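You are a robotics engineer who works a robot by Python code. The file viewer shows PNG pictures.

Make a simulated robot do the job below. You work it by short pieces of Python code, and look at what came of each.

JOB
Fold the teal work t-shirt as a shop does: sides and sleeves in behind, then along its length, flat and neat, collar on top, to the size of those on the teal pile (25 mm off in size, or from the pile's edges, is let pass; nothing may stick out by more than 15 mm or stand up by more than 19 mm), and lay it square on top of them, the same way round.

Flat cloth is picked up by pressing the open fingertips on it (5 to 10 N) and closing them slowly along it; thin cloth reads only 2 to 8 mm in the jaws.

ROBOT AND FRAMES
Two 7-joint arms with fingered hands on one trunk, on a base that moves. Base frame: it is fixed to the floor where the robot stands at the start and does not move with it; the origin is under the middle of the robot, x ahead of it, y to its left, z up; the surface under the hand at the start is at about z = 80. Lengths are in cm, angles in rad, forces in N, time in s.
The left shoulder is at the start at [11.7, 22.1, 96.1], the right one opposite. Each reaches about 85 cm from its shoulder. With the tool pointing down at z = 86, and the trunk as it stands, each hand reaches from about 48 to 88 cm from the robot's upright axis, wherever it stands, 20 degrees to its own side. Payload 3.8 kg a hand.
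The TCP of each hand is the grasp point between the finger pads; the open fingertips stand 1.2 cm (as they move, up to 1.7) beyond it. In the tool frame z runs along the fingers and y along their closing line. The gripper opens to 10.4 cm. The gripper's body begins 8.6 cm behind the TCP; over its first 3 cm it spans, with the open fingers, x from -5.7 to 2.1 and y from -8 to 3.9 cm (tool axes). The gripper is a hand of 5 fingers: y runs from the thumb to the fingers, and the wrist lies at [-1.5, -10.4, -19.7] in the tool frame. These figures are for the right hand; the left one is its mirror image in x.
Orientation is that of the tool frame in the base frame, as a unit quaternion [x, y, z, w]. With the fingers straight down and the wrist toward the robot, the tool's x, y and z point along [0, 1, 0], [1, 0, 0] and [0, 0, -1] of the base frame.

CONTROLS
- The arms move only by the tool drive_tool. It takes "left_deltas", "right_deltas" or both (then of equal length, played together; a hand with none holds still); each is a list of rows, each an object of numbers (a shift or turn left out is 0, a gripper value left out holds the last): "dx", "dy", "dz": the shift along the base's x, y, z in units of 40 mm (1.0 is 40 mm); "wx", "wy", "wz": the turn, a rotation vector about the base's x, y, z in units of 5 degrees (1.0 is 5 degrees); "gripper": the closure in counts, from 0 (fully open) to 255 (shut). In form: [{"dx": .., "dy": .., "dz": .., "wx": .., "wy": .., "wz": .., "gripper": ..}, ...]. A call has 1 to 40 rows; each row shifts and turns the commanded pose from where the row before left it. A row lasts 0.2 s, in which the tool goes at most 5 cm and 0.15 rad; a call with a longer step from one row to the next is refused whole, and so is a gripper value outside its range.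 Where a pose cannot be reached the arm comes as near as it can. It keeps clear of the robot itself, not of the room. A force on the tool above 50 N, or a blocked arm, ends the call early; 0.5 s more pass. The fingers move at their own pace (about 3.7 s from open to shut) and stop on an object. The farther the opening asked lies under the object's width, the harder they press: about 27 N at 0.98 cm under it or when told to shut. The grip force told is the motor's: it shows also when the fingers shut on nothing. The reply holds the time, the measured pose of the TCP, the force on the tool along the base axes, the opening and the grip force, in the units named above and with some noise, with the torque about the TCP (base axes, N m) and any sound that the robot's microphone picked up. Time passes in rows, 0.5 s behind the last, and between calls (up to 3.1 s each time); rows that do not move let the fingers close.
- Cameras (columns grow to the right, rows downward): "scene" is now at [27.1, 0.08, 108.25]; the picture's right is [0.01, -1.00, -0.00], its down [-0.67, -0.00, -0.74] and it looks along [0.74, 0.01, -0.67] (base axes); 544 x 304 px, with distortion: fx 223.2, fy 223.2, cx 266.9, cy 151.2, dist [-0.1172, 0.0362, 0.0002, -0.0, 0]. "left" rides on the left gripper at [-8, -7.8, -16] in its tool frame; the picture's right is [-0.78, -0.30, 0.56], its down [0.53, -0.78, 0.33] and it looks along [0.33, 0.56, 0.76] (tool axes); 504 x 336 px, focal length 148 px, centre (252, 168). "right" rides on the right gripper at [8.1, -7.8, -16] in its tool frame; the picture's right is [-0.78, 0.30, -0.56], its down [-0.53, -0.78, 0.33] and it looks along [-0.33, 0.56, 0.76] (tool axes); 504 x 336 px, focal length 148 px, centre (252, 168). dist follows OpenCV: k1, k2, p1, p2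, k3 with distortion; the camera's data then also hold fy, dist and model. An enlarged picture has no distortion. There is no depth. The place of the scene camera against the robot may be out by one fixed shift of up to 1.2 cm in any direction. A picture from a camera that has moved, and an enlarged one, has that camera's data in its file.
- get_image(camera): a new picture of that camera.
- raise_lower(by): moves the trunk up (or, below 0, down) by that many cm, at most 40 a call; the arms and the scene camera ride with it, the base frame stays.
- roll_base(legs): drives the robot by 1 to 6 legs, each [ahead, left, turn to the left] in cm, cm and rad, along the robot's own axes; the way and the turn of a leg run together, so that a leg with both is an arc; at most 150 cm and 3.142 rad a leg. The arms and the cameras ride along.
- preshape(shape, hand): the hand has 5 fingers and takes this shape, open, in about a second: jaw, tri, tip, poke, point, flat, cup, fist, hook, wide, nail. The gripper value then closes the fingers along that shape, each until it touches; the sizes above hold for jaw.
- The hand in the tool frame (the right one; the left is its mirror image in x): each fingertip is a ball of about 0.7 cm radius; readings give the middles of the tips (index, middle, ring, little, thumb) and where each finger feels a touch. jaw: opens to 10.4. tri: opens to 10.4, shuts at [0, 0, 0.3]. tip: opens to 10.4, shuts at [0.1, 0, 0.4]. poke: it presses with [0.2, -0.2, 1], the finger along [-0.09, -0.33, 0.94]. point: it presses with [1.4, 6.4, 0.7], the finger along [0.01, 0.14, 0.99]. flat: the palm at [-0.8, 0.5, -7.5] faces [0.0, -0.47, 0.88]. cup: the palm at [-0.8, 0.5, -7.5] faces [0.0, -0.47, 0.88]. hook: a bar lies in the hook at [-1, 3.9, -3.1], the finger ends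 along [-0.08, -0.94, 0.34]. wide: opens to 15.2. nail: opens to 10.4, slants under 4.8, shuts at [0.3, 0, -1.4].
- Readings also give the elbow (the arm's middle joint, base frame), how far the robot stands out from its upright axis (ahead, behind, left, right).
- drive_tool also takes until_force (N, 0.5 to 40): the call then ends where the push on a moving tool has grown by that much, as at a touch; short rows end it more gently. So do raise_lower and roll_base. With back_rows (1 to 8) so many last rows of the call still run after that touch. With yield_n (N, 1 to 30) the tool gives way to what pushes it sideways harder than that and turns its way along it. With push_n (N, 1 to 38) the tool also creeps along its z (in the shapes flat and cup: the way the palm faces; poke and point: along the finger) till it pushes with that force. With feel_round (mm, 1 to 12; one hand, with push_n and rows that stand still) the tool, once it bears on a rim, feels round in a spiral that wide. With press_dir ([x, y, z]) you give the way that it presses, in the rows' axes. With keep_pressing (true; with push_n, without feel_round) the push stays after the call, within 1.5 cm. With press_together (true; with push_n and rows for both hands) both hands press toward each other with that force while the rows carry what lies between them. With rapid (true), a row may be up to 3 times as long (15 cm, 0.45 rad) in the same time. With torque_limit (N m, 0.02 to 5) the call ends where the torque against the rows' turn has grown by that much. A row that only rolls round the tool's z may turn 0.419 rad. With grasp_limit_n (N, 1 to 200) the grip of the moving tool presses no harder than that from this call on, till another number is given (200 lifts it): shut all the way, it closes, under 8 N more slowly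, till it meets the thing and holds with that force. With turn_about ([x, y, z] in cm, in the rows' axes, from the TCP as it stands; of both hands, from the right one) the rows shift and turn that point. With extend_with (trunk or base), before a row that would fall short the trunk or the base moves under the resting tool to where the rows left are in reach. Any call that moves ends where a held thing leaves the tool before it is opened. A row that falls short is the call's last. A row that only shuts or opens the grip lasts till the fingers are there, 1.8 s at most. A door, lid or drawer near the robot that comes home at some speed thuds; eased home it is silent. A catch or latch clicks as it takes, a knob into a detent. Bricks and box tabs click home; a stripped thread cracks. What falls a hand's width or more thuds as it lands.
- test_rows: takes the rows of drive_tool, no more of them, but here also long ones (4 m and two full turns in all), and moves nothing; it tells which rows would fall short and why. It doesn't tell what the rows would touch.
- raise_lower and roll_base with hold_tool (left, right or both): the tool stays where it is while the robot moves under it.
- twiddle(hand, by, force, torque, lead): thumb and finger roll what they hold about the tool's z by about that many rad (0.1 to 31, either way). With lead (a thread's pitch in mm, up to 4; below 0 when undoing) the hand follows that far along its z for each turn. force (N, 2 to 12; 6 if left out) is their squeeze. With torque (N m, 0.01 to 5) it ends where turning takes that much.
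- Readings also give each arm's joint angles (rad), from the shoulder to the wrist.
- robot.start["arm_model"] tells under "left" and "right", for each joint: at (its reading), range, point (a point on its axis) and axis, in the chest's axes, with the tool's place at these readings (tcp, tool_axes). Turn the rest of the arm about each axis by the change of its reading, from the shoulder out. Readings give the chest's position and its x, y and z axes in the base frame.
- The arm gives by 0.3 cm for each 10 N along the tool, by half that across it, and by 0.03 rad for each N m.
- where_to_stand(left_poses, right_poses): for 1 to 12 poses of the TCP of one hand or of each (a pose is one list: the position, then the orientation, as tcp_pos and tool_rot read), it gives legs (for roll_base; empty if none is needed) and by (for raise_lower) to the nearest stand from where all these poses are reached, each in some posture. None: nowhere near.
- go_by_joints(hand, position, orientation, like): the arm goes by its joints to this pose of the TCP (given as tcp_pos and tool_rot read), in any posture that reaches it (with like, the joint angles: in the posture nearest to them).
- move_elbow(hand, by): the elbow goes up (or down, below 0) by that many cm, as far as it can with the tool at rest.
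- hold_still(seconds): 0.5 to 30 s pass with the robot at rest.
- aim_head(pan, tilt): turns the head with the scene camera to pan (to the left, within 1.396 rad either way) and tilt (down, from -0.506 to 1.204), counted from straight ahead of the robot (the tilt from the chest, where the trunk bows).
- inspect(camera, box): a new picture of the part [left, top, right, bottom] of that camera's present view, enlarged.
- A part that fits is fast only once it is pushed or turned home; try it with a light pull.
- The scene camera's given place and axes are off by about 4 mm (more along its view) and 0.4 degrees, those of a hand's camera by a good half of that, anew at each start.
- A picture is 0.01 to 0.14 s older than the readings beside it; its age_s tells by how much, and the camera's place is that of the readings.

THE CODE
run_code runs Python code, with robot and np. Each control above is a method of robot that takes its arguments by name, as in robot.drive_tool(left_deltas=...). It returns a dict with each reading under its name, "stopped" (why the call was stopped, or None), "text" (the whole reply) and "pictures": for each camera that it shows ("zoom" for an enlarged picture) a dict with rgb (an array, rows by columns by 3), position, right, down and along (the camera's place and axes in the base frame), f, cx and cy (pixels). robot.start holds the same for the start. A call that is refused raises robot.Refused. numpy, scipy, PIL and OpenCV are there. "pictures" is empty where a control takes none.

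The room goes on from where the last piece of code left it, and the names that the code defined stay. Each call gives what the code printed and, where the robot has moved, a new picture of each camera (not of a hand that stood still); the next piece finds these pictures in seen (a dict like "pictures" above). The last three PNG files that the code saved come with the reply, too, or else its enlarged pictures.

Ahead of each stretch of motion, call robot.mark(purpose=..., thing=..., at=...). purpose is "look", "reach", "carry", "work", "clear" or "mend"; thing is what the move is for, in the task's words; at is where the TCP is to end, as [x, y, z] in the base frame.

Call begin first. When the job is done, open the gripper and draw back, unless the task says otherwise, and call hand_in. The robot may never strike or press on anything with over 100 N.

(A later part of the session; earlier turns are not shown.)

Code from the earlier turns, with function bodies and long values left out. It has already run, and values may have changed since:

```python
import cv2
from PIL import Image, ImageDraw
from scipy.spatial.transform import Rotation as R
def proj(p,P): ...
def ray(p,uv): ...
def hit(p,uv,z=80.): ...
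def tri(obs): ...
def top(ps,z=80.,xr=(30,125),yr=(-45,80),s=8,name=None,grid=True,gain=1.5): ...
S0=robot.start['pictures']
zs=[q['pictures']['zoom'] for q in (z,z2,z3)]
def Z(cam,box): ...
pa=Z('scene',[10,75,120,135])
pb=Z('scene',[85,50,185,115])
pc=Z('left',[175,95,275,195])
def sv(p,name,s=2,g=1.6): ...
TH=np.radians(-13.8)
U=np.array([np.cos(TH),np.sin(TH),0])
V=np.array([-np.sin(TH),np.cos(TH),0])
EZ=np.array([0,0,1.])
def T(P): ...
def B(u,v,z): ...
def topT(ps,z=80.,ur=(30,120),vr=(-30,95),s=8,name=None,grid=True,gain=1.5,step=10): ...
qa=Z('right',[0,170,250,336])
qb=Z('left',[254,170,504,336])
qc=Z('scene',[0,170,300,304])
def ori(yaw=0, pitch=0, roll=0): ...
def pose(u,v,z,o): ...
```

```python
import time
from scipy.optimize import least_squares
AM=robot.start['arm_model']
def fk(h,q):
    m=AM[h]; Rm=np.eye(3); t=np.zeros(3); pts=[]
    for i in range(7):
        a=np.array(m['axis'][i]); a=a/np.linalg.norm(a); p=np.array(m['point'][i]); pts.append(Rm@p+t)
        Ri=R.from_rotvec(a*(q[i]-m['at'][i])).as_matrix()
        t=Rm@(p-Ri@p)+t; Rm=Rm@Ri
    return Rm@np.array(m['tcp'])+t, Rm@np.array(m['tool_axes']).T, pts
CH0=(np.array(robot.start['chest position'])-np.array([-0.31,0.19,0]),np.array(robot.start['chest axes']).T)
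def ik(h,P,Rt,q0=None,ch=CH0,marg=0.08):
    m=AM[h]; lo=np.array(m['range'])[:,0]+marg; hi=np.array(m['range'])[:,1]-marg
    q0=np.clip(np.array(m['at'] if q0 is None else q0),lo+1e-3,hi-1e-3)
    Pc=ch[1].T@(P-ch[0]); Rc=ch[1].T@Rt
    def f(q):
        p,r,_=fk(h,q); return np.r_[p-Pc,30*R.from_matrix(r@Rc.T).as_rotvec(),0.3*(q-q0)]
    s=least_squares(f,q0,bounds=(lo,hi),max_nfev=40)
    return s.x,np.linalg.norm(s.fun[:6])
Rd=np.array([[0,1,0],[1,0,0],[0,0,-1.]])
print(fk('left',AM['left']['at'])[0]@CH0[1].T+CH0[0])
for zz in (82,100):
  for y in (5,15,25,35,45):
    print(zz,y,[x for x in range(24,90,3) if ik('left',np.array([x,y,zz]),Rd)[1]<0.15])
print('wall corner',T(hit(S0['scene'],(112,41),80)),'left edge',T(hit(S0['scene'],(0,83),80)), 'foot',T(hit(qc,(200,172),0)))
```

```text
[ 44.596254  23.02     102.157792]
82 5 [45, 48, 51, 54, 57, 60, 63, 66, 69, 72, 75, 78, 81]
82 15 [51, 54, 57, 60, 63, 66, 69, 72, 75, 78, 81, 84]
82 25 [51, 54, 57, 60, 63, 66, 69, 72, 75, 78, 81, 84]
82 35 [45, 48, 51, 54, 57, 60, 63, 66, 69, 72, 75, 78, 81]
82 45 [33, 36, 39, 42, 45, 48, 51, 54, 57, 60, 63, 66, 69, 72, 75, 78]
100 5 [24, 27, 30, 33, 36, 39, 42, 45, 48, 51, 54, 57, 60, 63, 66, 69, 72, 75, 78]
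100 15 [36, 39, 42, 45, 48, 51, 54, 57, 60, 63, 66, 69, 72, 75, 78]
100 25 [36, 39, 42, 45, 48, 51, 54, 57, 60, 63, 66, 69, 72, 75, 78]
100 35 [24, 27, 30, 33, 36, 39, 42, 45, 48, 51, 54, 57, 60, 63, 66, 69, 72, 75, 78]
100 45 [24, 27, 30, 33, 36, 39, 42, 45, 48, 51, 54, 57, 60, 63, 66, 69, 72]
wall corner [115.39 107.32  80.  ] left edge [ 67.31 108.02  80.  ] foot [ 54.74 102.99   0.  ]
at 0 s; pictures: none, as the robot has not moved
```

```python
r=robot.where_to_stand(left_poses=[pose(41.5,35,81.2,ori()),pose(25.5,31,84,ori())],right_poses=[pose(54,-15.8,81.2,ori()),pose(38,-19.8,83,ori())]); print(r['text'])
r=robot.where_to_stand(left_poses=[pose(15,25,82,ori())],right_poses=[pose(15,-20,82,ori())]); print(r['text'])
def rel(u,v,z,o,st):
    # pose in robot frame for stand st=(u0,v0,yawdeg rel. to table)
    Rb=R.from_rotvec((TH+np.radians(st[2]))*EZ)
    return Rb.inv().apply(B(u-st[0],v-st[1],z)),(Rb.inv()*o).as_matrix()
def chk(h,path,st,ch=CH0,q=None):
    out=[]
    for (u,v,z,o) in path:
        P,Rt=rel(u,v,z,o,st); q,e=ik(h,P,Rt,q,ch); out.append(round(e,1))
    return out,np.round(q,2)
for st in [(-22,0,0),(-20,0,0),(-18,-4,0),(-22,4,0)]:
    print(st,chk('left',[(41.5,35,81.2,ori()),(25.5,31,84,ori()),(32,31,96,ori()),(46,31,101,ori(0,-10))],st),chk('right',[(54,-15.8,81.2,ori()),(38,-19.8,83,ori()),(46,-19.8,89,ori(0,-10))],st))
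for st in [(-10,4,0),(-5,4,0),(0,6,0),(4,8,0)]:
  for pt in (-20,-35):
    print(st,pt,chk('left',[(46,31,101,ori(0,-10)),(58,31,95,ori(0,pt)),(66,31,83,ori(0,pt)),(71,31,83,ori(0,pt))],st),chk('right',[(46,-19.8,89,ori(0,-10)),(54,-19.8,83,ori(0,pt)),(59,-19.8,83,ori(0,pt))],st))
```

```text
legs: []
by: 20.0
legs: []
by: 30.0
(-22, 0, 0) ([np.float64(0.0), np.float64(0.0), np.float64(0.0), np.float64(0.0)], array([ 2.42,  0.75, -1.51,  1.05,  1.53, -1.61,  0.31])) ([np.float64(0.0), np.float64(0.0), np.float64(0.0)], array([ 2.27,  0.73, -1.61,  1.41,  1.47, -1.41,  0.69]))
(-20, 0, 0) ([np.float64(0.0), np.float64(0.6), np.float64(0.0), np.float64(0.0)], array([ 2.43,  0.82, -1.5 ,  1.18,  1.54, -1.63,  0.36])) ([np.float64(0.0), np.float64(0.0), np.float64(0.0)], array([ 2.28,  0.79, -1.61,  1.51,  1.47, -1.42,  0.74]))
(-18, -4, 0) ([np.float64(0.0), np.float64(0.4), np.float64(0.0), np.float64(0.0)], array([ 2.44,  0.92, -1.49,  1.23,  1.55, -1.65,  0.3 ])) ([np.float64(0.0), np.float64(0.0), np.float64(0.0)], array([ 2.29,  0.75, -1.6 ,  1.6 ,  1.46, -1.44,  0.86]))
(-22, 4, 0) ([np.float64(0.0), np.float64(0.2), np.float64(0.0), np.float64(0.0)], array([ 2.41,  0.7 , -1.51,  1.1 ,  1.53, -1.61,  0.4 ])) ([np.float64(0.0), np.float64(0.0), np.float64(0.0)], array([ 2.26,  0.81, -1.6 ,  1.41,  1.48, -1.4 ,  0.61]))
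(-10, 4, 0) -20 ([np.float64(0.0), np.float64(0.0), np.float64(0.0), np.float64(3.7)], array([ 2.1 ,  0.2 , -1.58,  0.19,  1.57, -1.34, -0.  ])) ([np.float64(0.0), np.float64(0.0), np.float64(0.0)], array([ 2.2 ,  0.68, -1.69,  1.19,  1.59, -1.41,  0.51]))
(-10, 4, 0) -35 ([np.float64(0.0), np.float64(0.4), np.float64(4.3), np.float64(8.3)], array([ 2.09,  0.19, -1.56,  0.19,  1.55, -1.51,  0.01])) ([np.float64(0.0), np.float64(0.0), np.float64(0.0)], array([ 2.15,  0.41, -1.67,  0.68,  1.69, -1.65,  0.27]))
(-5, 4, 0) -20 ([np.float64(0.0), np.float64(0.0), np.float64(0.0), np.float64(0.0)], array([ 2.11,  0.33, -1.6 ,  0.42,  1.58, -1.42,  0.09])) ([np.float64(0.0), np.float64(0.0), np.float64(0.0)], array([ 2.24,  0.84, -1.71,  1.48,  1.57, -1.42,  0.64]))
(-5, 4, 0) -35 ([np.float64(0.0), np.float64(0.0), np.float64(0.4), np.float64(4.3)], array([ 2.11,  0.2 , -1.62,  0.19,  1.61, -1.59, -0.  ])) ([np.float64(0.0), np.float64(0.0), np.float64(0.0)], array([ 2.2 ,  0.65, -1.7 ,  1.13,  1.72, -1.64,  0.48]))
(0, 6, 0) -20 ([np.float64(0.0), np.float64(0.0), np.float64(0.0), np.float64(0.0)], array([ 2.15,  0.63, -1.63,  1.04,  1.56, -1.42,  0.41])) ([np.float64(0.0), np.float64(0.0), np.float64(0.0)], array([ 2.29,  1.02, -1.73,  1.72,  1.57, -1.44,  0.69]))
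(0, 6, 0) -35 ([np.float64(0.0), np.float64(0.0), np.float64(0.0), np.float64(0.2)], array([ 2.12,  0.19, -1.65,  0.23,  1.65, -1.67,  0.03])) ([np.float64(0.0), np.float64(0.0), np.float64(0.0)], array([ 2.25,  0.85, -1.72,  1.43,  1.73, -1.63,  0.57]))
(4, 8, 0) -20 ([np.float64(0.0), np.float64(0.0), np.float64(0.0), np.float64(0.0)], array([ 2.18,  0.75, -1.65,  1.31,  1.55, -1.43,  0.57])) ([np.float64(0.0), np.float64(0.0), np.float64(0.0)], array([ 2.33,  1.17, -1.74,  1.88,  1.57, -1.46,  0.7 ]))
(4, 8, 0) -35 ([np.float64(0.0), np.float64(0.0), np.float64(0.0), np.float64(0.0)], array([ 2.15,  0.52, -1.65,  0.89,  1.68, -1.65,  0.38])) ([np.float64(0.0), np.float64(0.0), np.float64(0.0)], array([ 2.29,  1.01, -1.74,  1.62,  1.73, -1.64,  0.6 ]))
at 0 s; pictures: scene
```

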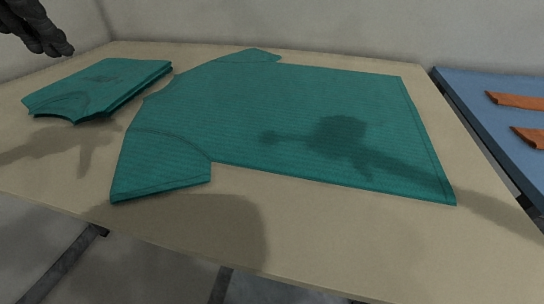

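```python
for pt in (0,-15,-30):
  for ue in (66,70):
    r=robot.where_to_stand(left_poses=[pose(41.5,35,81.2,ori()),pose(25.5,31,85,ori()),pose(46,31,101,ori(0,pt/2)),pose(ue,31,83,ori(0,pt))],right_poses=[pose(54,-15.8,81.2,ori()),pose(38,-19.8,83,ori()),pose(58,-19.8,83,ori(0,pt))]); print(pt,ue,r['legs'],r['by'])
for u in (60,65,70,75,80):
    r=robot.where_to_stand(left_poses=[pose(25.5,31,85,ori()),pose(u,31,83,ori())]); print(u,r['legs'],r['by'])
```

```text
0 66 [[-7.5, -7.5, 0.0], [0.0, 0.0, -0.524]] 0.0
0 70 [[-7.5, -7.5, 0.0], [0.0, 0.0, -0.524]] 0.0
-15 66 [[15.0, 7.5, 0.0]] 30.0
-15 70 [[-7.5, -7.5, 0.0], [0.0, 0.0, -0.524]] 0.0
-30 66 [[15.0, 7.5, 0.0], [0.0, 0.0, -0.262]] 30.0
-30 70 None None
60 [[-7.5, -7.5, 0.0], [0.0, 0.0, -0.524]] 0.0
65 [[-7.5, -7.5, 0.0], [0.0, 0.0, -0.524]] 0.0
70 [[0.0, 0.0, -1.047]] 20.0
75 [[15.0, 7.5, 0.0], [0.0, 0.0, -1.047]] 0.0
80 [[15.0, 7.5, 0.0], [0.0, 0.0, -1.047]] 0.0
at 0 s; pictures: scene
```

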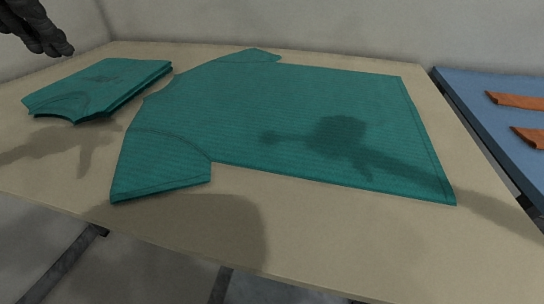

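```python
robot.mark(purpose='reach',thing='teal work t-shirt',at=[44.3,23.2,132])
t0=time.time()
r=robot.raise_lower(by=28); print(r['text'])
r=robot.aim_head(pan=0.0,tilt=0.80); print(r['text'],time.time()-t0)
```

```text
clock: 4.0
left_tcp_pos: [44.36, 23.25, 130.01]
left_tool_rot: [0.706, 0.708, 0.0, -0.005]
left_wrist_force: [0.1, -0.1, -0.1]
left_wrist_torque: [0.01, 0.0, 0.0]
left_opening: 10.37
left_finger_force: 0.1
left_shape: jaw
left_fingertips: [[-0.55, 5.82, 0.36], [1.06, 5.89, 0.33], [2.8, 5.99, -0.01], [4.34, 5.7, -1.91], [0.0, -5.89, 0.17]]
left_joint angles: [1.613, 1.025, -0.874, 1.981, 1.328, -1.82, 0.813]
left_elbow: [19.0, 45.89, 129.7]
right_tcp_pos: [41.74, -23.76, 135.02]
right_tool_rot: [0.708, 0.706, 0.004, -0.001]
right_wrist_force: [0.0, 0.2, 0.0]
right_wrist_torque: [-0.03, 0.0, 0.0]
right_opening: 10.37
right_finger_force: 0.0
right_shape: jaw
right_fingertips: [[0.7, 5.77, 0.21], [-1.11, 5.87, 0.4], [-2.8, 5.94, 0.04], [-4.29, 5.76, -1.84], [0.0, -5.95, 0.27]]
right_joint angles: [1.735, 1.012, -0.843, 1.944, 1.415, -1.916, 0.81]
right_elbow: [18.88, -45.71, 131.89]
trunk travel left (down, up): [-34.9, 10.8]
robot x, y, heading: [-0.31, 0.19, -0.0]
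stands out: [52.0, 32.0, 54.0, 54.0]
chest position: [-1.99, 0.01, 127.73]
chest axes: [[0.9995, 0.0, -0.0331], [0.0, 1.0, -0.0001], [0.0331, 0.0001, 0.9995]]
head pan, tilt: [0.007, 0.351]
clock: 5.3
left_tcp_pos: [44.3, 23.23, 130.14]
left_tool_rot: [0.706, 0.708, 0.001, -0.004]
left_wrist_force: [0.0, 0.0, 0.0]
left_wrist_torque: [0.01, 0.01, -0.01]
left_opening: 10.37
left_finger_force: 0.0
left_shape: jaw
left_fingertips: [[-0.55, 5.82, 0.36], [1.06, 5.89, 0.33], [2.8, 5.99, -0.01], [4.34, 5.7, -1.91], [0.0, -5.89, 0.17]]
left_joint angles: [1.614, 1.025, -0.874, 1.981, 1.328, -1.822, 0.813]
left_elbow: [19.0, 45.89, 129.7]
right_tcp_pos: [41.69, -23.78, 135.15]
right_tool_rot: [0.708, 0.706, 0.005, 0.0]
right_wrist_force: [0.0, -0.1, -0.2]
right_wrist_torque: [0.02, -0.02, 0.01]
right_opening: 10.37
right_finger_force: 0.0
right_shape: jaw
right_fingertips: [[0.7, 5.77, 0.21], [-1.11, 5.87, 0.4], [-2.8, 5.94, 0.04], [-4.29, 5.76, -1.84], [0.0, -5.95, 0.27]]
right_joint angles: [1.738, 1.014, -0.845, 1.943, 1.417, -1.915, 0.812]
right_elbow: [18.79, -45.71, 131.91]
trunk travel left (down, up): [-34.9, 10.8]
robot x, y, heading: [-0.31, 0.19, -0.0]
stands out: [52.0, 32.0, 54.0, 54.0]
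chest position: [-2.05, -0.0, 127.76]
chest axes: [[0.9995, 0.0, -0.0325], [0.0, 1.0, 0.0], [0.0325, 0.0, 0.9995]]
head pan, tilt: [0.002, 0.798] 4.252895832061768
at 5 s; pictures: scene, right, left
```

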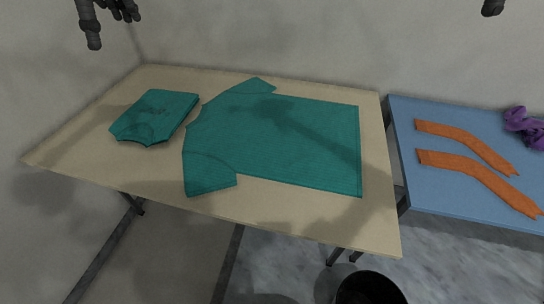

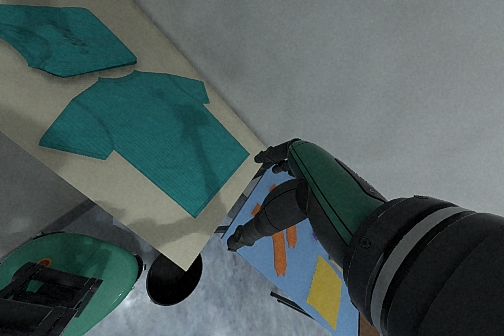

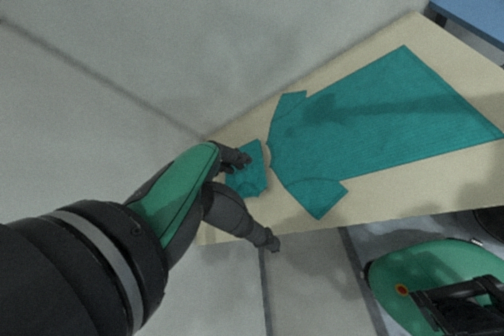

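```python
S1=dict(seen); r1=r
p1=Z('scene',[95,75,215,160]); s1=Z('scene',[170,65,380,210]); s2=Z('scene',[170,130,280,205]); s3=Z('scene',[280,140,390,210])
print(S1['scene']['position'])
topT([S1['scene'],s1,s2,s3,p1],z=80.2,name='a.png')
sv(p1,'b.png')
topT([p1],z=82.5,ur=(45,95),vr=(45,90),s=16,name='c.png',step=5)
def chest(r):
    x,y,hd=r['robot x, y, heading']; Rb=R.from_rotvec(hd*EZ)
    return Rb.inv().apply(np.array(r['chest position'])-[x,y,0]), Rb.inv().as_matrix()@np.array(r['chest axes']).T
CH1=chest(r1)
def chk(h,path,st,ch=CH0,q=None):
    out=[]
    for (u,v,z,o) in path:
        P,Rt=rel(u,v,z,o,st); q,e=ik(h,P,Rt,q,ch); out.append(round(float(e),1))
    return out,np.round(q,2)
for st in [(0,6,0),(5,8,0),(9,10,0),(13,12,0),(9,6,-10)]:
    print(st,chk('left',[(41.5,35,90,ori()),(41.5,35,81.2,ori()),(25.5,31,84,ori()),(32,31,96,ori()),(46,31,101,ori(0,-10)),(66,31,83,ori(0,-25)),(71,31,83,ori(0,-25))],st,CH1,r1['left_joint angles']),chk('right',[(54,-15.8,81.2,ori()),(38,-19.8,83,ori()),(46,-19.8,89,ori(0,-10)),(55,-19.8,83,ori(0,-25)),(60,-19.8,83,ori(0,-25))],st,CH1,r1['right_joint angles']))
```

```text
[1.0370e+01 2.0000e-02 1.4001e+02]
(0, 6, 0) ([0.0, 0.0, 0.0, 3.7, 0.0, 3.6, 7.6], array([ 1.21,  0.15, -1.03,  0.19,  1.01, -0.93,  0.04])) ([0.0, 0.0, 0.0, 0.0, 0.0], array([ 1.11,  0.37, -1.19,  0.58,  1.12, -1.09,  0.2 ]))
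(5, 8, 0) ([0.0, 0.0, 1.9, 7.9, 0.0, 0.1, 3.6], array([ 1.2 ,  0.13, -1.05,  0.19,  1.02, -0.99,  0.06])) ([0.0, 0.0, 0.0, 0.0, 0.0], array([ 1.03,  0.66, -1.25,  1.04,  1.12, -1.11,  0.39]))
(9, 10, 0) ([0.1, 0.0, 2.9, 11.0, 0.0, 0.0, 0.4], array([ 1.18,  0.11, -1.07,  0.21,  1.03, -1.04,  0.09])) ([0.0, 0.0, 0.0, 0.0, 0.0], array([ 0.99,  0.83, -1.29,  1.27,  1.13, -1.09,  0.47]))
(13, 12, 0) ([3.1, 0.0, 3.1, 13.6, 2.2, 0.0, 0.0], array([ 0.96,  0.34, -0.95,  0.84,  0.82, -1.22,  0.37])) ([0.0, 0.0, 0.0, 0.0, 0.0], array([ 0.96,  0.99, -1.33,  1.46,  1.14, -1.05,  0.53]))
(9, 6, -10) ([1.4, 0.0, 2.5, 11.6, 1.6, 0.0, 0.0], array([ 1.01,  0.63, -1.09,  0.79,  1.1 , -1.11,  0.29])) ([0.0, 0.0, 0.0, 0.0, 0.0], array([ 1.04,  0.47, -1.29,  1.07,  1.04, -1.15,  0.43]))
at 5 s; pictures: a.png, b.png, c.png
```

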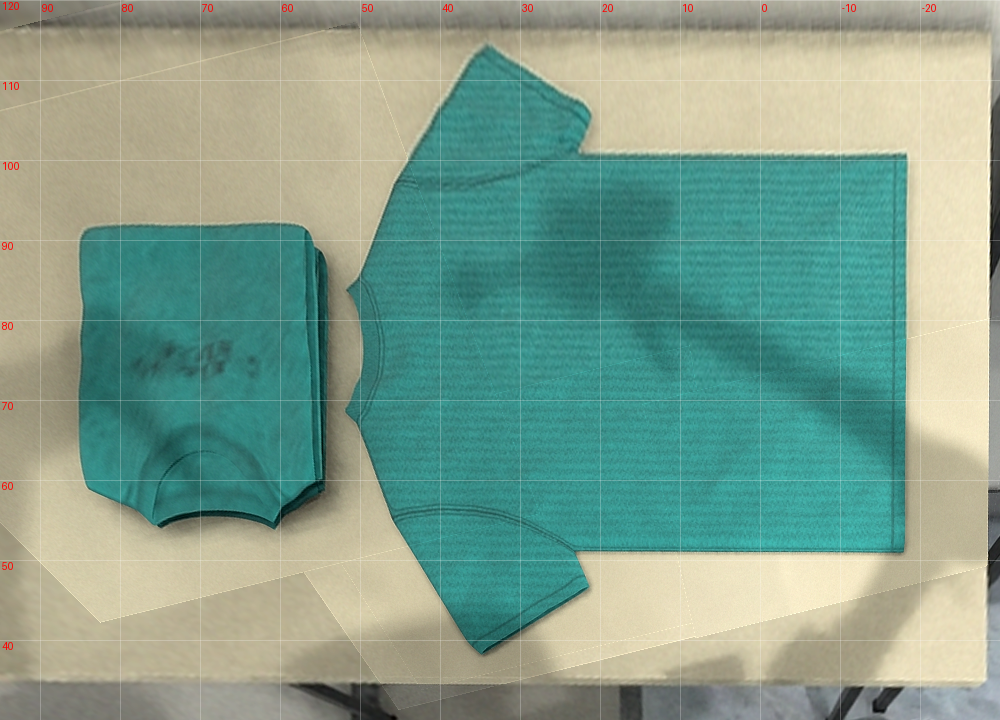

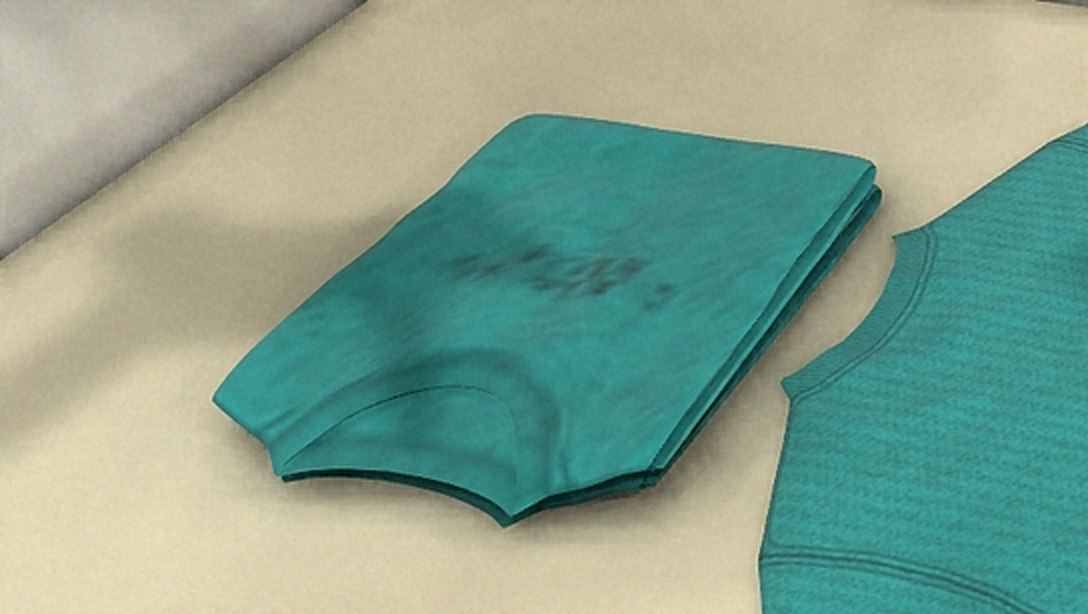

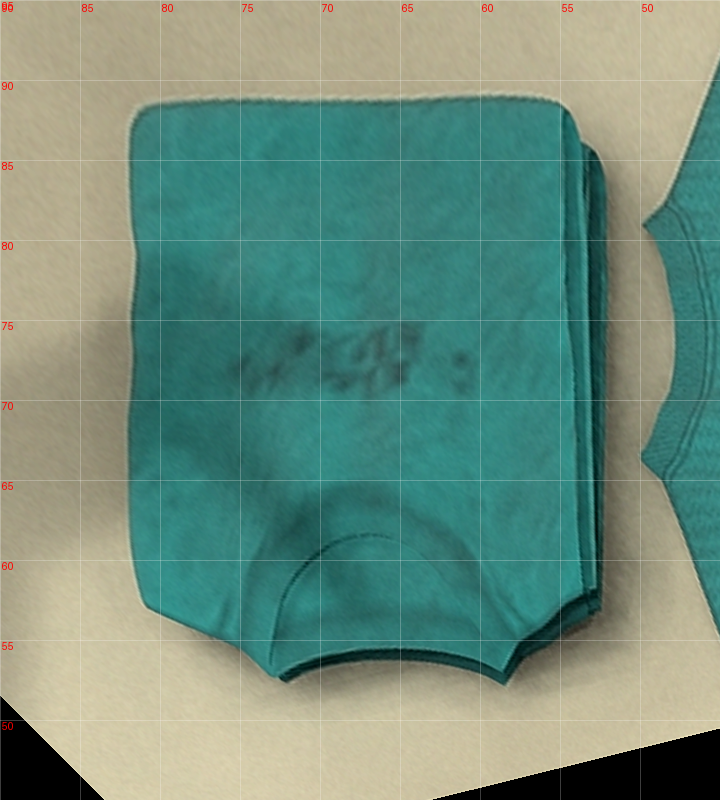

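```python
for a,b in [((98,262),(213,400)),((172,392),(277,476)),((625,460),(510,517)),((225,422),(283,480)),((632,500),(505,527))]:
    X,e=tri([(pa,np.array(a)/2),(p1,np.array(b)/2)]); print(T(X),e)
for a,b in [((880,138),(868,160)),((903,195),(880,190)),((272,87),(525,116)),((915,263),(892,237)),((638,460),(781,382))]:
    X,e=tri([(pb,np.array(a)/2),(p1,np.array(b)/2)]); print(T(X),e)
PL=[(41.5,35,88,ori()),(41.5,35,81.2,ori()),(25.5,31,83.5,ori()),(30,31,89,ori()),(38,31,94,ori()),(48,31,96,ori(0,-5)),(58,31,92,ori(0,-12)),(66,31,84,ori(0,-20)),(70,31,83,ori(0,-20))]
PR=[(54,-15.8,81.2,ori()),(38,-19.8,83,ori()),(46,-19.8,89,ori(0,-10)),(55,-19.8,83,ori(0,-20)),(59,-19.8,83,ori(0,-20))]
for st in [(0,0,0),(3,0,0),(3,4,0),(0,0,-10),(2,-3,-10),(0,4,-10),(-2,0,-15),(0,-2,-15),(5,-3,0)]:
    print(st,chk('left',PL,st,CH1,r1['left_joint angles'])[0],chk('right',PR,st,CH1,r1['right_joint angles'])[0])
```

```text
[56.83 80.42 82.71] [array([ 0.4, -0.4]), array([-0.2,  0.2])]
[53.38 74.02 81.51] [array([-0.3,  0.3]), array([ 0.1, -0.1])]
[53.92 59.78 81.29] [array([-0.9,  1. ]), array([ 0.3, -0.5])]
[54.58 75.82 79.56] [array([ 0.2, -0.2]), array([-0.1,  0.1])]
[54.26 61.15 79.67] [array([ 0.5, -0.6]), array([-0.2,  0.3])]
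[88.36 55.09 82.65] [array([ 0.3, -0.1]), array([-0.2,  0.1])]
[87.69 54.33 80.81] [array([ 0.2, -0.1]), array([-0.1,  0.1])]
[86.35 80.17 83.33] [array([ 3.3, -2.2]), array([-1.7,  1.4])]
[84.09 51.92 79.87] [array([-0.3,  0.2]), array([ 0.1, -0.1])]
[68.79 51.98 79.93] [array([-0.1,  0.1]), array([-0., -0.])]
(0, 0, 0) [0.0, 0.0, 0.0, 0.0, 0.0, 0.0, 0.0, 2.5, 5.9] [0.0, 0.0, 0.0, 0.0, 0.0]
(3, 0, 0) [0.0, 0.0, 0.0, 1.2, 0.0, 0.0, 0.0, 0.2, 3.6] [0.0, 0.0, 0.0, 0.0, 0.0]
(3, 4, 0) [0.0, 0.0, 0.1, 2.5, 0.1, 0.0, 0.0, 0.1, 3.1] [0.0, 0.0, 0.0, 0.0, 0.0]
(0, 0, -10) [0.0, 0.0, 0.0, 1.3, 0.0, 0.0, 0.0, 0.1, 3.1] [0.0, 0.0, 0.0, 0.0, 0.0]
(2, -3, -10) [0.0, 0.0, 0.0, 0.8, 0.0, 0.0, 0.0, 0.0, 2.0] [0.0, 0.0, 0.0, 0.0, 0.0]
(0, 4, -10) [0.0, 0.0, 0.2, 2.7, 0.5, 0.0, 0.0, 0.0, 2.6] [0.0, 0.0, 0.0, 0.0, 0.0]
(-2, 0, -15) [0.0, 0.0, 0.0, 0.9, 0.0, 0.0, 0.0, 0.1, 3.3] [0.0, 0.0, 0.0, 0.0, 2.8]
(0, -2, -15) [0.0, 0.0, 0.0, 0.9, 0.0, 0.0, 0.0, 0.0, 2.1] [0.0, 0.0, 0.0, 0.0, 1.2]
(5, -3, 0) [0.0, 0.0, 0.0, 0.8, 0.0, 0.0, 0.0, 0.0, 2.5] [0.0, 0.0, 0.0, 0.0, 0.0]
at 5 s; pictures: none, as the robot has not moved
```

```python
last=r1
def upd(r):
    global last
    last=r; return r
def cur(h): return np.array(last[h+'_tcp_pos'],float),R.from_quat(last[h+'_tool_rot'])
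def brief(r):
    print('t',r['clock'],'stopped',r['stopped'],'stand',T([*r['robot x, y, heading'][:2],0])[:2],round(np.degrees(r['robot x, y, heading'][2]-TH),1))
    for h in('left','right'):
        o=R.from_quat(r[h+'_tool_rot']).as_matrix()
        print(' ',h,T(r[h+'_tcp_pos']),'z',T(o[:,2]),'y',T(o[:,1]),'F',r[h+'_wrist_force'],'open',r[h+'_opening'],'grip',r[h+'_finger_force'],'elb',T(r[h+'_elbow']))
    std=('clock','left_','right_','trunk','robot x','stands','chest','head')
    for l in r['text'].split('\n'):
        if (not l.startswith(std)) or 'touch' in l or 'mean' in l: print('  |',l)
def legs_to(u,v,yaw):
    x,y,hd=last['robot x, y, heading']; d=B(u,v,0)-[x,y,0]
    d=R.from_rotvec(-hd*EZ).apply(d); a=TH+np.radians(yaw)-hd
    if abs(a)>1e-3:  # constant twist arc
        M=np.array([[np.sin(a),-(1-np.cos(a))],[1-np.cos(a),np.sin(a)]])/a; d2=np.linalg.solve(M,d[:2])
    else: d2=d[:2]
    return [[float(d2[0]),float(d2[1]),float(a)]]
from scipy.spatial.transform import Slerp
from scipy.interpolate import PchipInterpolator
def cnt(op): return float(np.clip(255*(1-op/10.4),0,255))
def mkrows(h,wps,ns,grip=None,start=None,ease=True):
    # wps: list of (u,v,z,o); ns: rows per segment; smooth curve through them
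    p0,o0=start if start else cur(h)
    Ps=[p0]+[B(*w[:3]) for w in wps]; Os=R.concatenate([o0]+[w[3] for w in wps])
    ts=np.r_[0,np.cumsum(ns)]; N=int(ts[-1]); k=np.arange(N+1.)
    if ease:
        f=PchipInterpolator(np.r_[-1,ts,N+1],np.array([Ps[0]]+Ps+[Ps[-1]]))
        P=f(k)
    else: P=np.stack([np.interp(k,ts,np.array(Ps)[:,i]) for i in range(3)],1)
    O=Slerp(ts,Os)(k); rows=[]
    for i in range(N):
        d=(P[i+1]-P[i])/4; w=np.degrees((O[i+1]*O[i].inv()).as_rotvec())/5
        row=dict(zip(('dx','dy','dz','wx','wy','wz'),map(float,np.r_[d,w])))
        if grip is not None:
            g=grip(i) if callable(grip) else grip
            if g is not None: row['gripper']=g
        rows.append(row)
    return rows
def mv(L=None,Rr=None,ns=None,gl=None,gr=None,test=False,ease=True,**kw):
    a={}
    if L: a['left_deltas']=mkrows('left',L,ns,gl,ease=ease)
    if Rr: a['right_deltas']=mkrows('right',Rr,ns,gr,ease=ease)
    if test:
        print(robot.test_rows(**a)['text']); return
    r=upd(robot.drive_tool(**a,**kw)); brief(r); return r
robot.mark(purpose='reach',thing='teal work t-shirt (near sleeve and hem corner)',at=list(B(41.6,34.8,86)))
lg=legs_to(0,5,0); print(lg)
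brief(upd(robot.roll_base(legs=lg)))
mv([(41.6,34.8,86,ori())],[(54.2,-15.6,86,ori())],[18],gl=cnt(4),gr=cnt(4),test=True)
```

```text
[[0.9335197811519433, 4.8240572000692525, -0.24085543677521748]]
t 7.1 stopped None stand [0.37 4.81] 0.3
  left [ 44.53  28.33 130.12] z [-0.01  0.   -1.  ] y [ 1.    0.01 -0.01] F [0.0, 0.1, 0.0] open 10.37 grip 0.0 elb [ 19.14  50.73 129.71]
  right [ 42.1  -18.64 135.17] z [ 0.01  0.01 -1.  ] y [1.   0.   0.01] F [-0.2, 0.0, 0.0] open 10.37 grip 0.0 elb [ 19.38 -40.76 132.  ]
every row is in reach
left fingertips at the last pose, as now bent (base frame): [[54.1, 21.8, 85.8], [54.6, 23.5, 85.7], [55.1, 25.1, 86.1], [55.2, 26.6, 88.0], [42.9, 25.2, 85.9]]
right fingertips at the last pose, as now bent (base frame): [[54.6, -29.0, 85.7], [54.3, -30.6, 85.6], [53.9, -32.3, 86.0], [53.4, -33.7, 87.9], [43.1, -26.8, 85.8]]
at 7 s; pictures: scene, right, left
```

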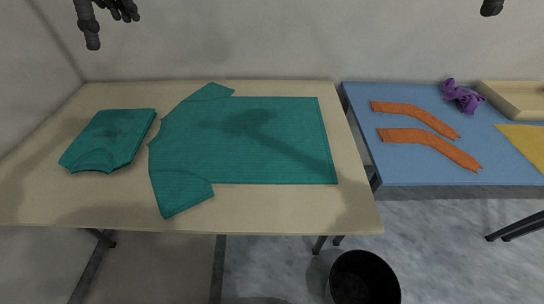

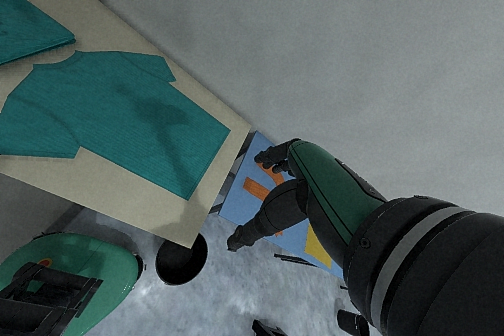

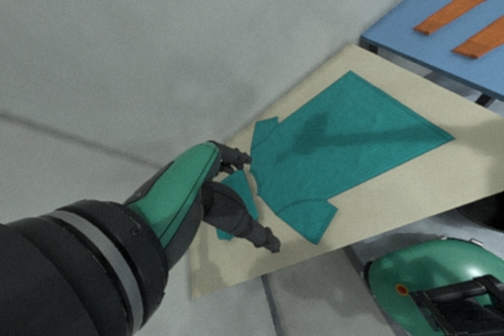

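```python
S2=dict(seen)
sa=Z('scene',[130,70,360,225])
topT([S2['scene'],sa],z=80.2,name='a.png')
r=mv([(41.6,34.8,85,ori())],[(54.2,-15.6,85,ori())],[18],gl=cnt(4),gr=cnt(4))
print(r['left_fingertips'],r['right_fingertips'])
def near(cam,c,w=8,z=80.2,s=30,name=None,boxw=110):
    p=robot.get_image(camera=cam)['pictures'][cam]
    uv=proj(p,B(c[0],c[1],z)); H,W=p['rgb'].shape[:2]; bh=boxw*H/W
    l=int(np.clip(uv[0]-boxw/2,0,W-boxw)); t=int(np.clip(uv[1]-bh/2,0,H-bh))
    q=Z(cam,[l,t,l+boxw,int(t+bh)])
    return q,topT([p,q],z=z,ur=(c[0]-w,c[0]+w),vr=(c[1]-w,c[1]+w),s=s,step=2,name=name)
def tips(h,r=None):
    r=r or last; o=R.from_quat(r[h+'_tool_rot']); return np.array([T(np.array(r[h+'_tcp_pos'])+o.apply(t)) for t in r[h+'_fingertips']])
def hcat(ims,name):
    ims=[i if isinstance(i,Image.Image) else Image.fromarray(np.clip(i['rgb']*1.6,0,255).astype(np.uint8)) for i in ims]
    S=Image.new('RGB',(sum(i.width for i in ims),max(i.height for i in ims))); x=0
    for i in ims: S.paste(i,(x,0)); x+=i.width
    S.save(name)
ql,Il=near('left',(41,34)); qr,Ir=near('right',(54,-16))
hcat([Il,Ir],'b.png'); hcat([ql,qr],'c.png'); print(tips('left'),tips('right'))
```

```text
t 11.1 stopped None stand [0.38 4.8 ] 0.3
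  left [41.49 34.73 85.02] z [ 0.  0. -1.] y [ 1. -0.  0.] F [-0.1, 0.3, -0.2] open 4.11 grip 0.1 elb [  8.74  54.55 120.61]
  right [ 54.17 -15.73  85.01] z [-0.  0. -1.] y [ 1. -0. -0.] F [-0.1, -0.2, 0.1] open 4.11 grip 0.0 elb [ 19.66 -37.29 114.89]
  | left joints allow a turn about the tool's z of: [0.349, -2.269]
  | right joints allow a turn about the tool's z of: [2.094, -0.524]
[[-0.62, 2.74, 0.44], [1.11, 2.66, 0.38], [2.69, 2.76, 0.02], [4.22, 2.82, -1.25], [-0.01, -2.79, 0.13]] [[0.57, 2.68, 0.42], [-1.09, 2.72, 0.44], [-2.67, 2.74, 0.0], [-4.25, 2.92, -1.19], [0.04, -2.81, 0.22]]
[[44.23 34.1  84.59]
 [44.16 35.83 84.65]
 [44.26 37.41 85.01]
 [44.32 38.94 86.28]
 [38.7  34.73 84.88]] [[ 56.85 -15.17  84.59]
 [ 56.88 -16.83  84.56]
 [ 56.9  -18.41  85.  ]
 [ 57.08 -19.99  86.19]
 [ 51.36 -15.69  84.79]]
at 11 s; pictures: scene, right, left, a.png, b.png, c.png
```

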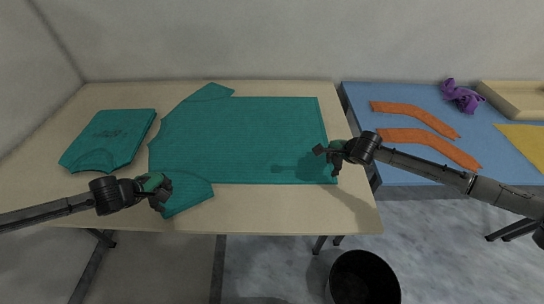

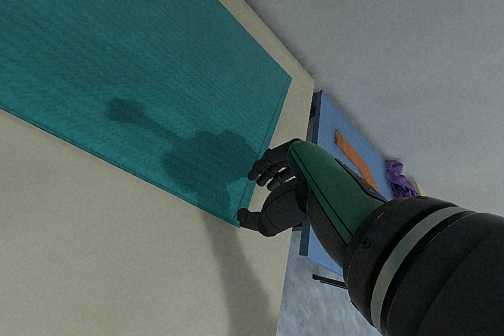

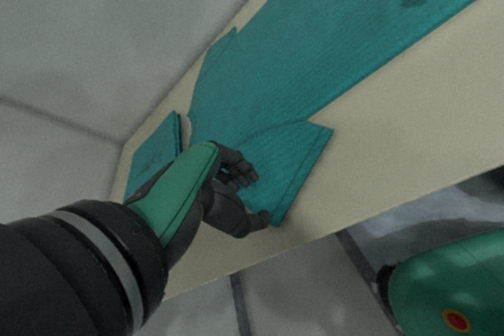

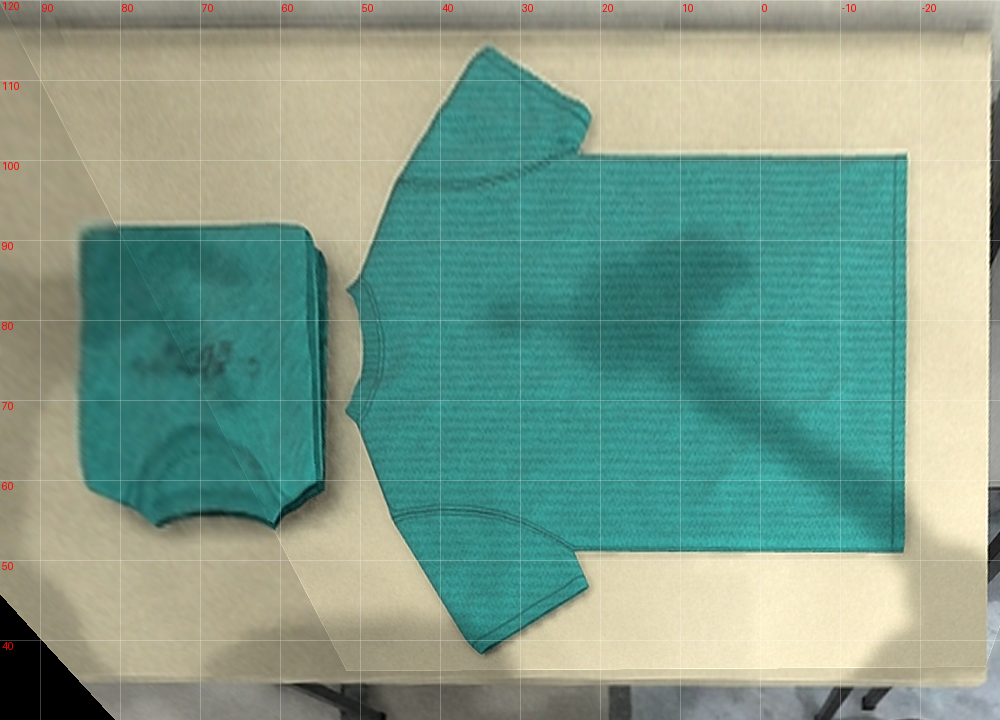

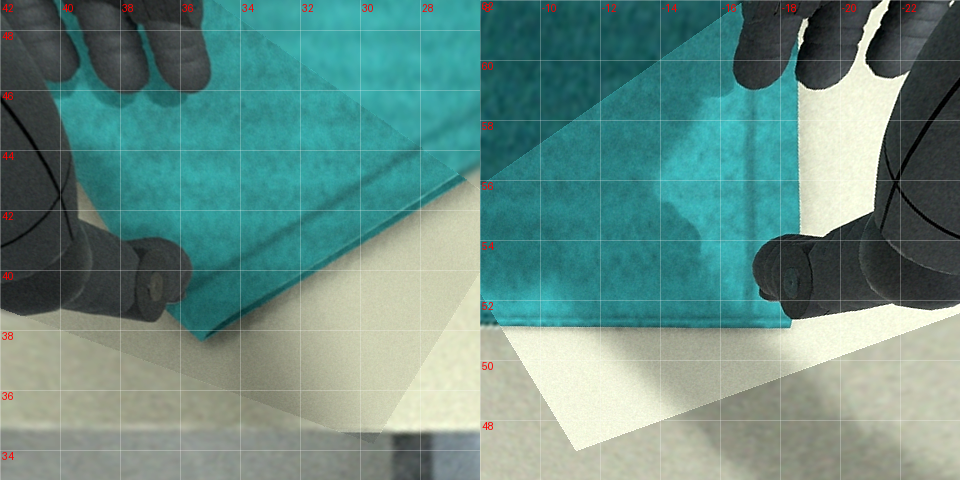

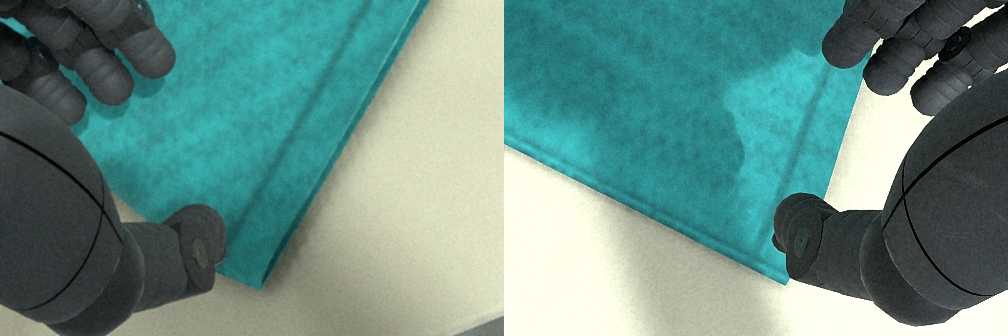

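```python
robot.mark(purpose='reach',thing='teal work t-shirt (near sleeve and hem corner)',at=list(B(41.5,35.1,81.2)))
r=mv([(41.5,35.1,81.7,ori(0,2.5))],[(54.4,-15.9,81.7,ori(0,2.5))],[5],until_force=3)
rows=[{} for i in range(5)]
r=upd(robot.drive_tool(left_deltas=[{'dx':0}]*6,right_deltas=[{'dx':0}]*6,push_n=6)); brief(r); print(tips('left'),tips('right'))
```

```text
t 13.0 stopped None stand [0.38 4.8 ] 0.3
  left [41.54 35.09 81.71] z [ 0.04  0.   -1.  ] y [ 1.   -0.    0.04] F [0.1, 0.2, 0.0] open 4.11 grip 0.0 elb [  8.94  54.1  118.99]
  right [ 54.47 -15.87  81.66] z [ 0.04  0.   -1.  ] y [ 1.   -0.    0.04] F [-0.3, -0.1, 0.2] open 4.11 grip 0.1 elb [ 19.47 -36.5  113.6 ]
  | left joints allow a turn about the tool's z of: [0.349, -2.443]
  | right joints allow a turn about the tool's z of: [2.094, -0.524]
t 14.7 stopped None stand [0.38 4.8 ] 0.3
  left [41.58 35.06 81.55] z [ 0.04  0.   -1.  ] y [ 1.   -0.    0.04] F [-0.2, 0.0, 5.3] open 4.06 grip 0.1 elb [  9.08  54.02 118.81]
  right [ 54.49 -15.79  81.29] z [ 0.04  0.   -1.  ] y [ 1.   -0.    0.04] F [-0.5, -0.3, 5.2] open 4.06 grip 0.1 elb [ 19.57 -36.18 113.4 ]
  | left_mean force: [-0.3, -0.03, 5.05]
  | right_mean force: [-0.57, -0.1, 4.09]
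  | left joints allow a turn about the tool's z of: [0.349, -2.443]
  | right joints allow a turn about the tool's z of: [2.094, -0.524]
[[44.33 34.44 81.23]
 [44.25 36.17 81.29]
 [44.34 37.74 81.65]
 [44.35 39.27 82.93]
 [38.83 35.06 81.17]] [[ 57.18 -15.22  80.98]
 [ 57.22 -16.88  80.96]
 [ 57.23 -18.46  81.39]
 [ 57.36 -20.04  82.59]
 [ 51.71 -15.71  80.86]]
at 15 s; pictures: scene, right, left
```

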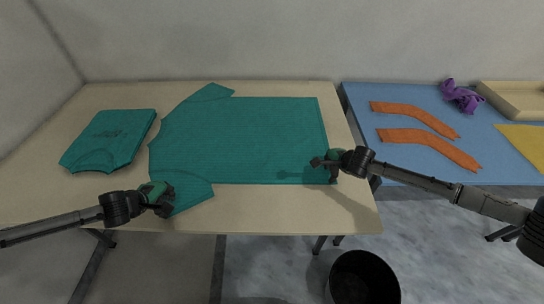

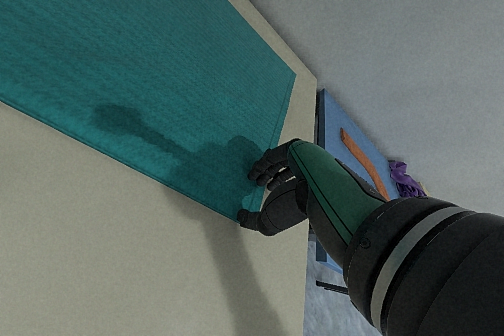

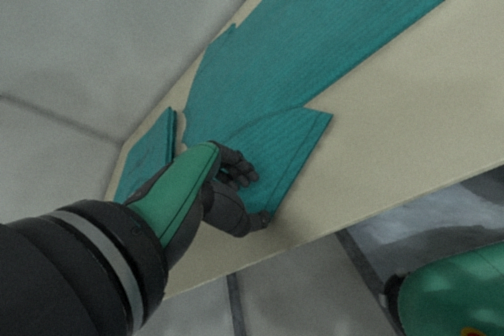

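```python
robot.mark(purpose='work',thing='teal work t-shirt (pinch near sleeve and hem corner)',at=list(B(41.5,35.1,81.4)))
def closerows(op0,n=10,hold=3):
    return [{'gripper':float(g)} for g in np.linspace(cnt(op0),255,n+1)[1:]]+[{'gripper':255.}]*hold
cr=closerows(4)
r=upd(robot.drive_tool(left_deltas=cr,right_deltas=cr,push_n=7)); brief(r); print(tips('left'),tips('right'))
def handzoom(h,w=120):
    b=[252-w//2,195-w//3,252+w//2,195+w//3]
    return Z(h,b)
hcat([handzoom('left'),handzoom('right')],'a.png')
```

```text
t 19.6 stopped None stand [0.38 4.8 ] 0.3
  left [41.64 35.14 81.38] z [ 0.05  0.   -1.  ] y [ 1.   -0.    0.05] F [0.9, 1.1, 6.4] open 0.44 grip 27.2 elb [  8.98  54.   118.72]
  right [ 54.62 -15.86  81.15] z [ 0.05 -0.   -1.  ] y [ 1.   -0.    0.05] F [0.1, -1.0, 8.1] open 0.68 grip 27.5 elb [ 19.48 -36.1  113.2 ]
  | left_mean force: [0.89, 0.22, 6.61]
  | right_mean force: [0.32, -0.29, 6.65]
  | left joints allow a turn about the tool's z of: [0.349, -2.443]
  | right joints allow a turn about the tool's z of: [1.92, -0.524]
[[42.74 34.18 81.07]
 [42.39 36.25 81.16]
 [42.18 37.82 81.37]
 [42.33 39.47 82.7 ]
 [41.68 34.93 81.46]] [[ 55.78 -15.08  80.82]
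 [ 55.66 -17.08  80.87]
 [ 55.25 -18.61  81.18]
 [ 55.38 -20.16  82.45]
 [ 54.22 -15.66  81.13]]
at 20 s; pictures: scene, right, left, a.png
```

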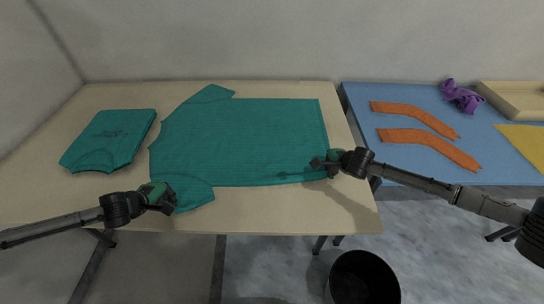

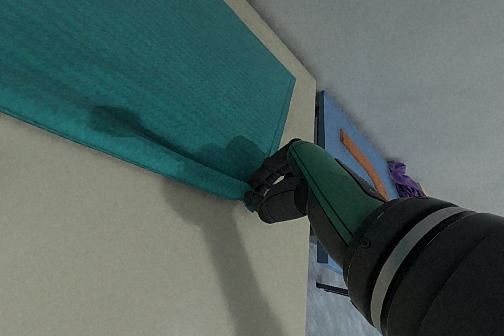

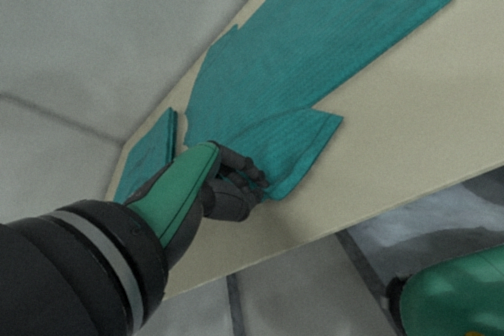

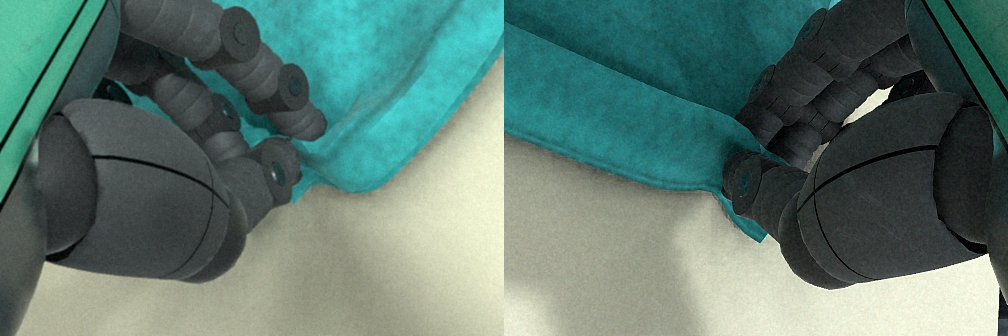

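```python
robot.mark(purpose='work',thing='teal work t-shirt (draw it within reach)',at=list(B(26.6,31.6,83)))
L=[(41.0,35.0,82.8,ori(0,2.5)),(26.6,31.6,83,ori(0,2.5))]; Rr=[(54.0,-16.0,82.6,ori(0,2.5)),(39.6,-19.4,82.8,ori(0,2.5))]
r=mv(L,Rr,[4,16])
sa=Z('scene',[120,80,370,245])
topT([r['pictures']['scene'],sa],z=80.2,name='a.png',ur=(20,110))
hcat([handzoom('left'),handzoom('right')],'b.png')
```

```text
t 24.4 stopped None stand [0.38 4.8 ] 0.3
  left [26.49 31.54 82.61] z [ 0.04  0.   -1.  ] y [1.   0.   0.04] F [0.4, -0.3, 0.0] open 0.1 grip 26.9 elb [  4.11  55.79 122.92]
  right [ 39.45 -19.4   82.27] z [ 0.03 -0.   -1.  ] y [1.   0.   0.03] F [-0.1, 0.1, -0.3] open 0.13 grip 27.1 elb [ 10.18 -43.52 117.29]
  | left joints allow a turn about the tool's z of: [0.698, -1.92]
  | right joints allow a turn about the tool's z of: [2.094, -0.524]
Traceback (most recent call last):
  File "code18", line 6, in <module>
    topT([r['pictures']['scene'],sa],z=80.2,name='a.png',ur=(20,110))
          ~~~~~~~~~~~~~^^^^^^^^^
KeyError: 'scene'
at 25 s; pictures: scene, right, left, 097_zoom.png
```

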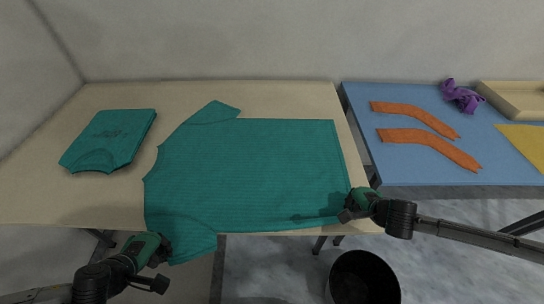

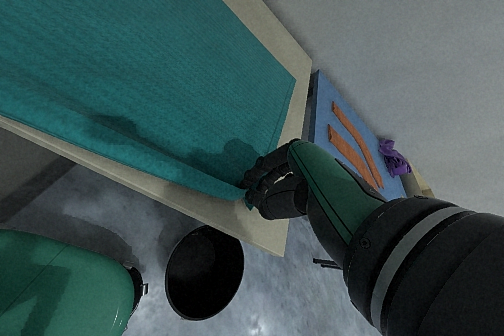

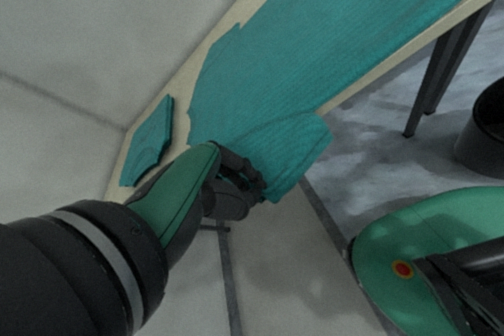

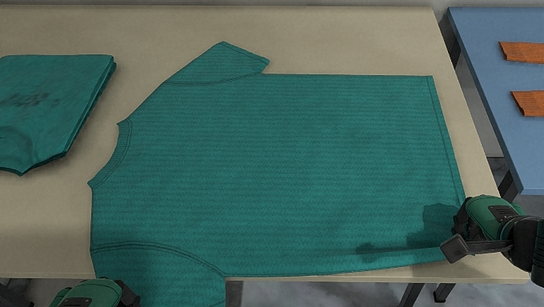

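```python
topT([seen['scene'],sa],z=80.1,name='a.png',ur=(20,105),vr=(-30,60),s=11,step=5)
hcat([handzoom('left'),handzoom('right')],'b.png')
print(tips('left'),tips('right'))
```

```text
[[27.42 30.37 82.24]
 [27.28 32.69 82.2 ]
 [26.76 34.23 82.56]
 [27.   35.82 83.81]
 [26.86 31.5  82.73]] [[ 40.22 -18.23  81.95]
 [ 40.45 -20.58  81.82]
 [ 39.69 -22.07  82.21]
 [ 39.82 -23.58  83.45]
 [ 39.34 -19.39  82.16]]
at 25 s; pictures: a.png, b.png
```

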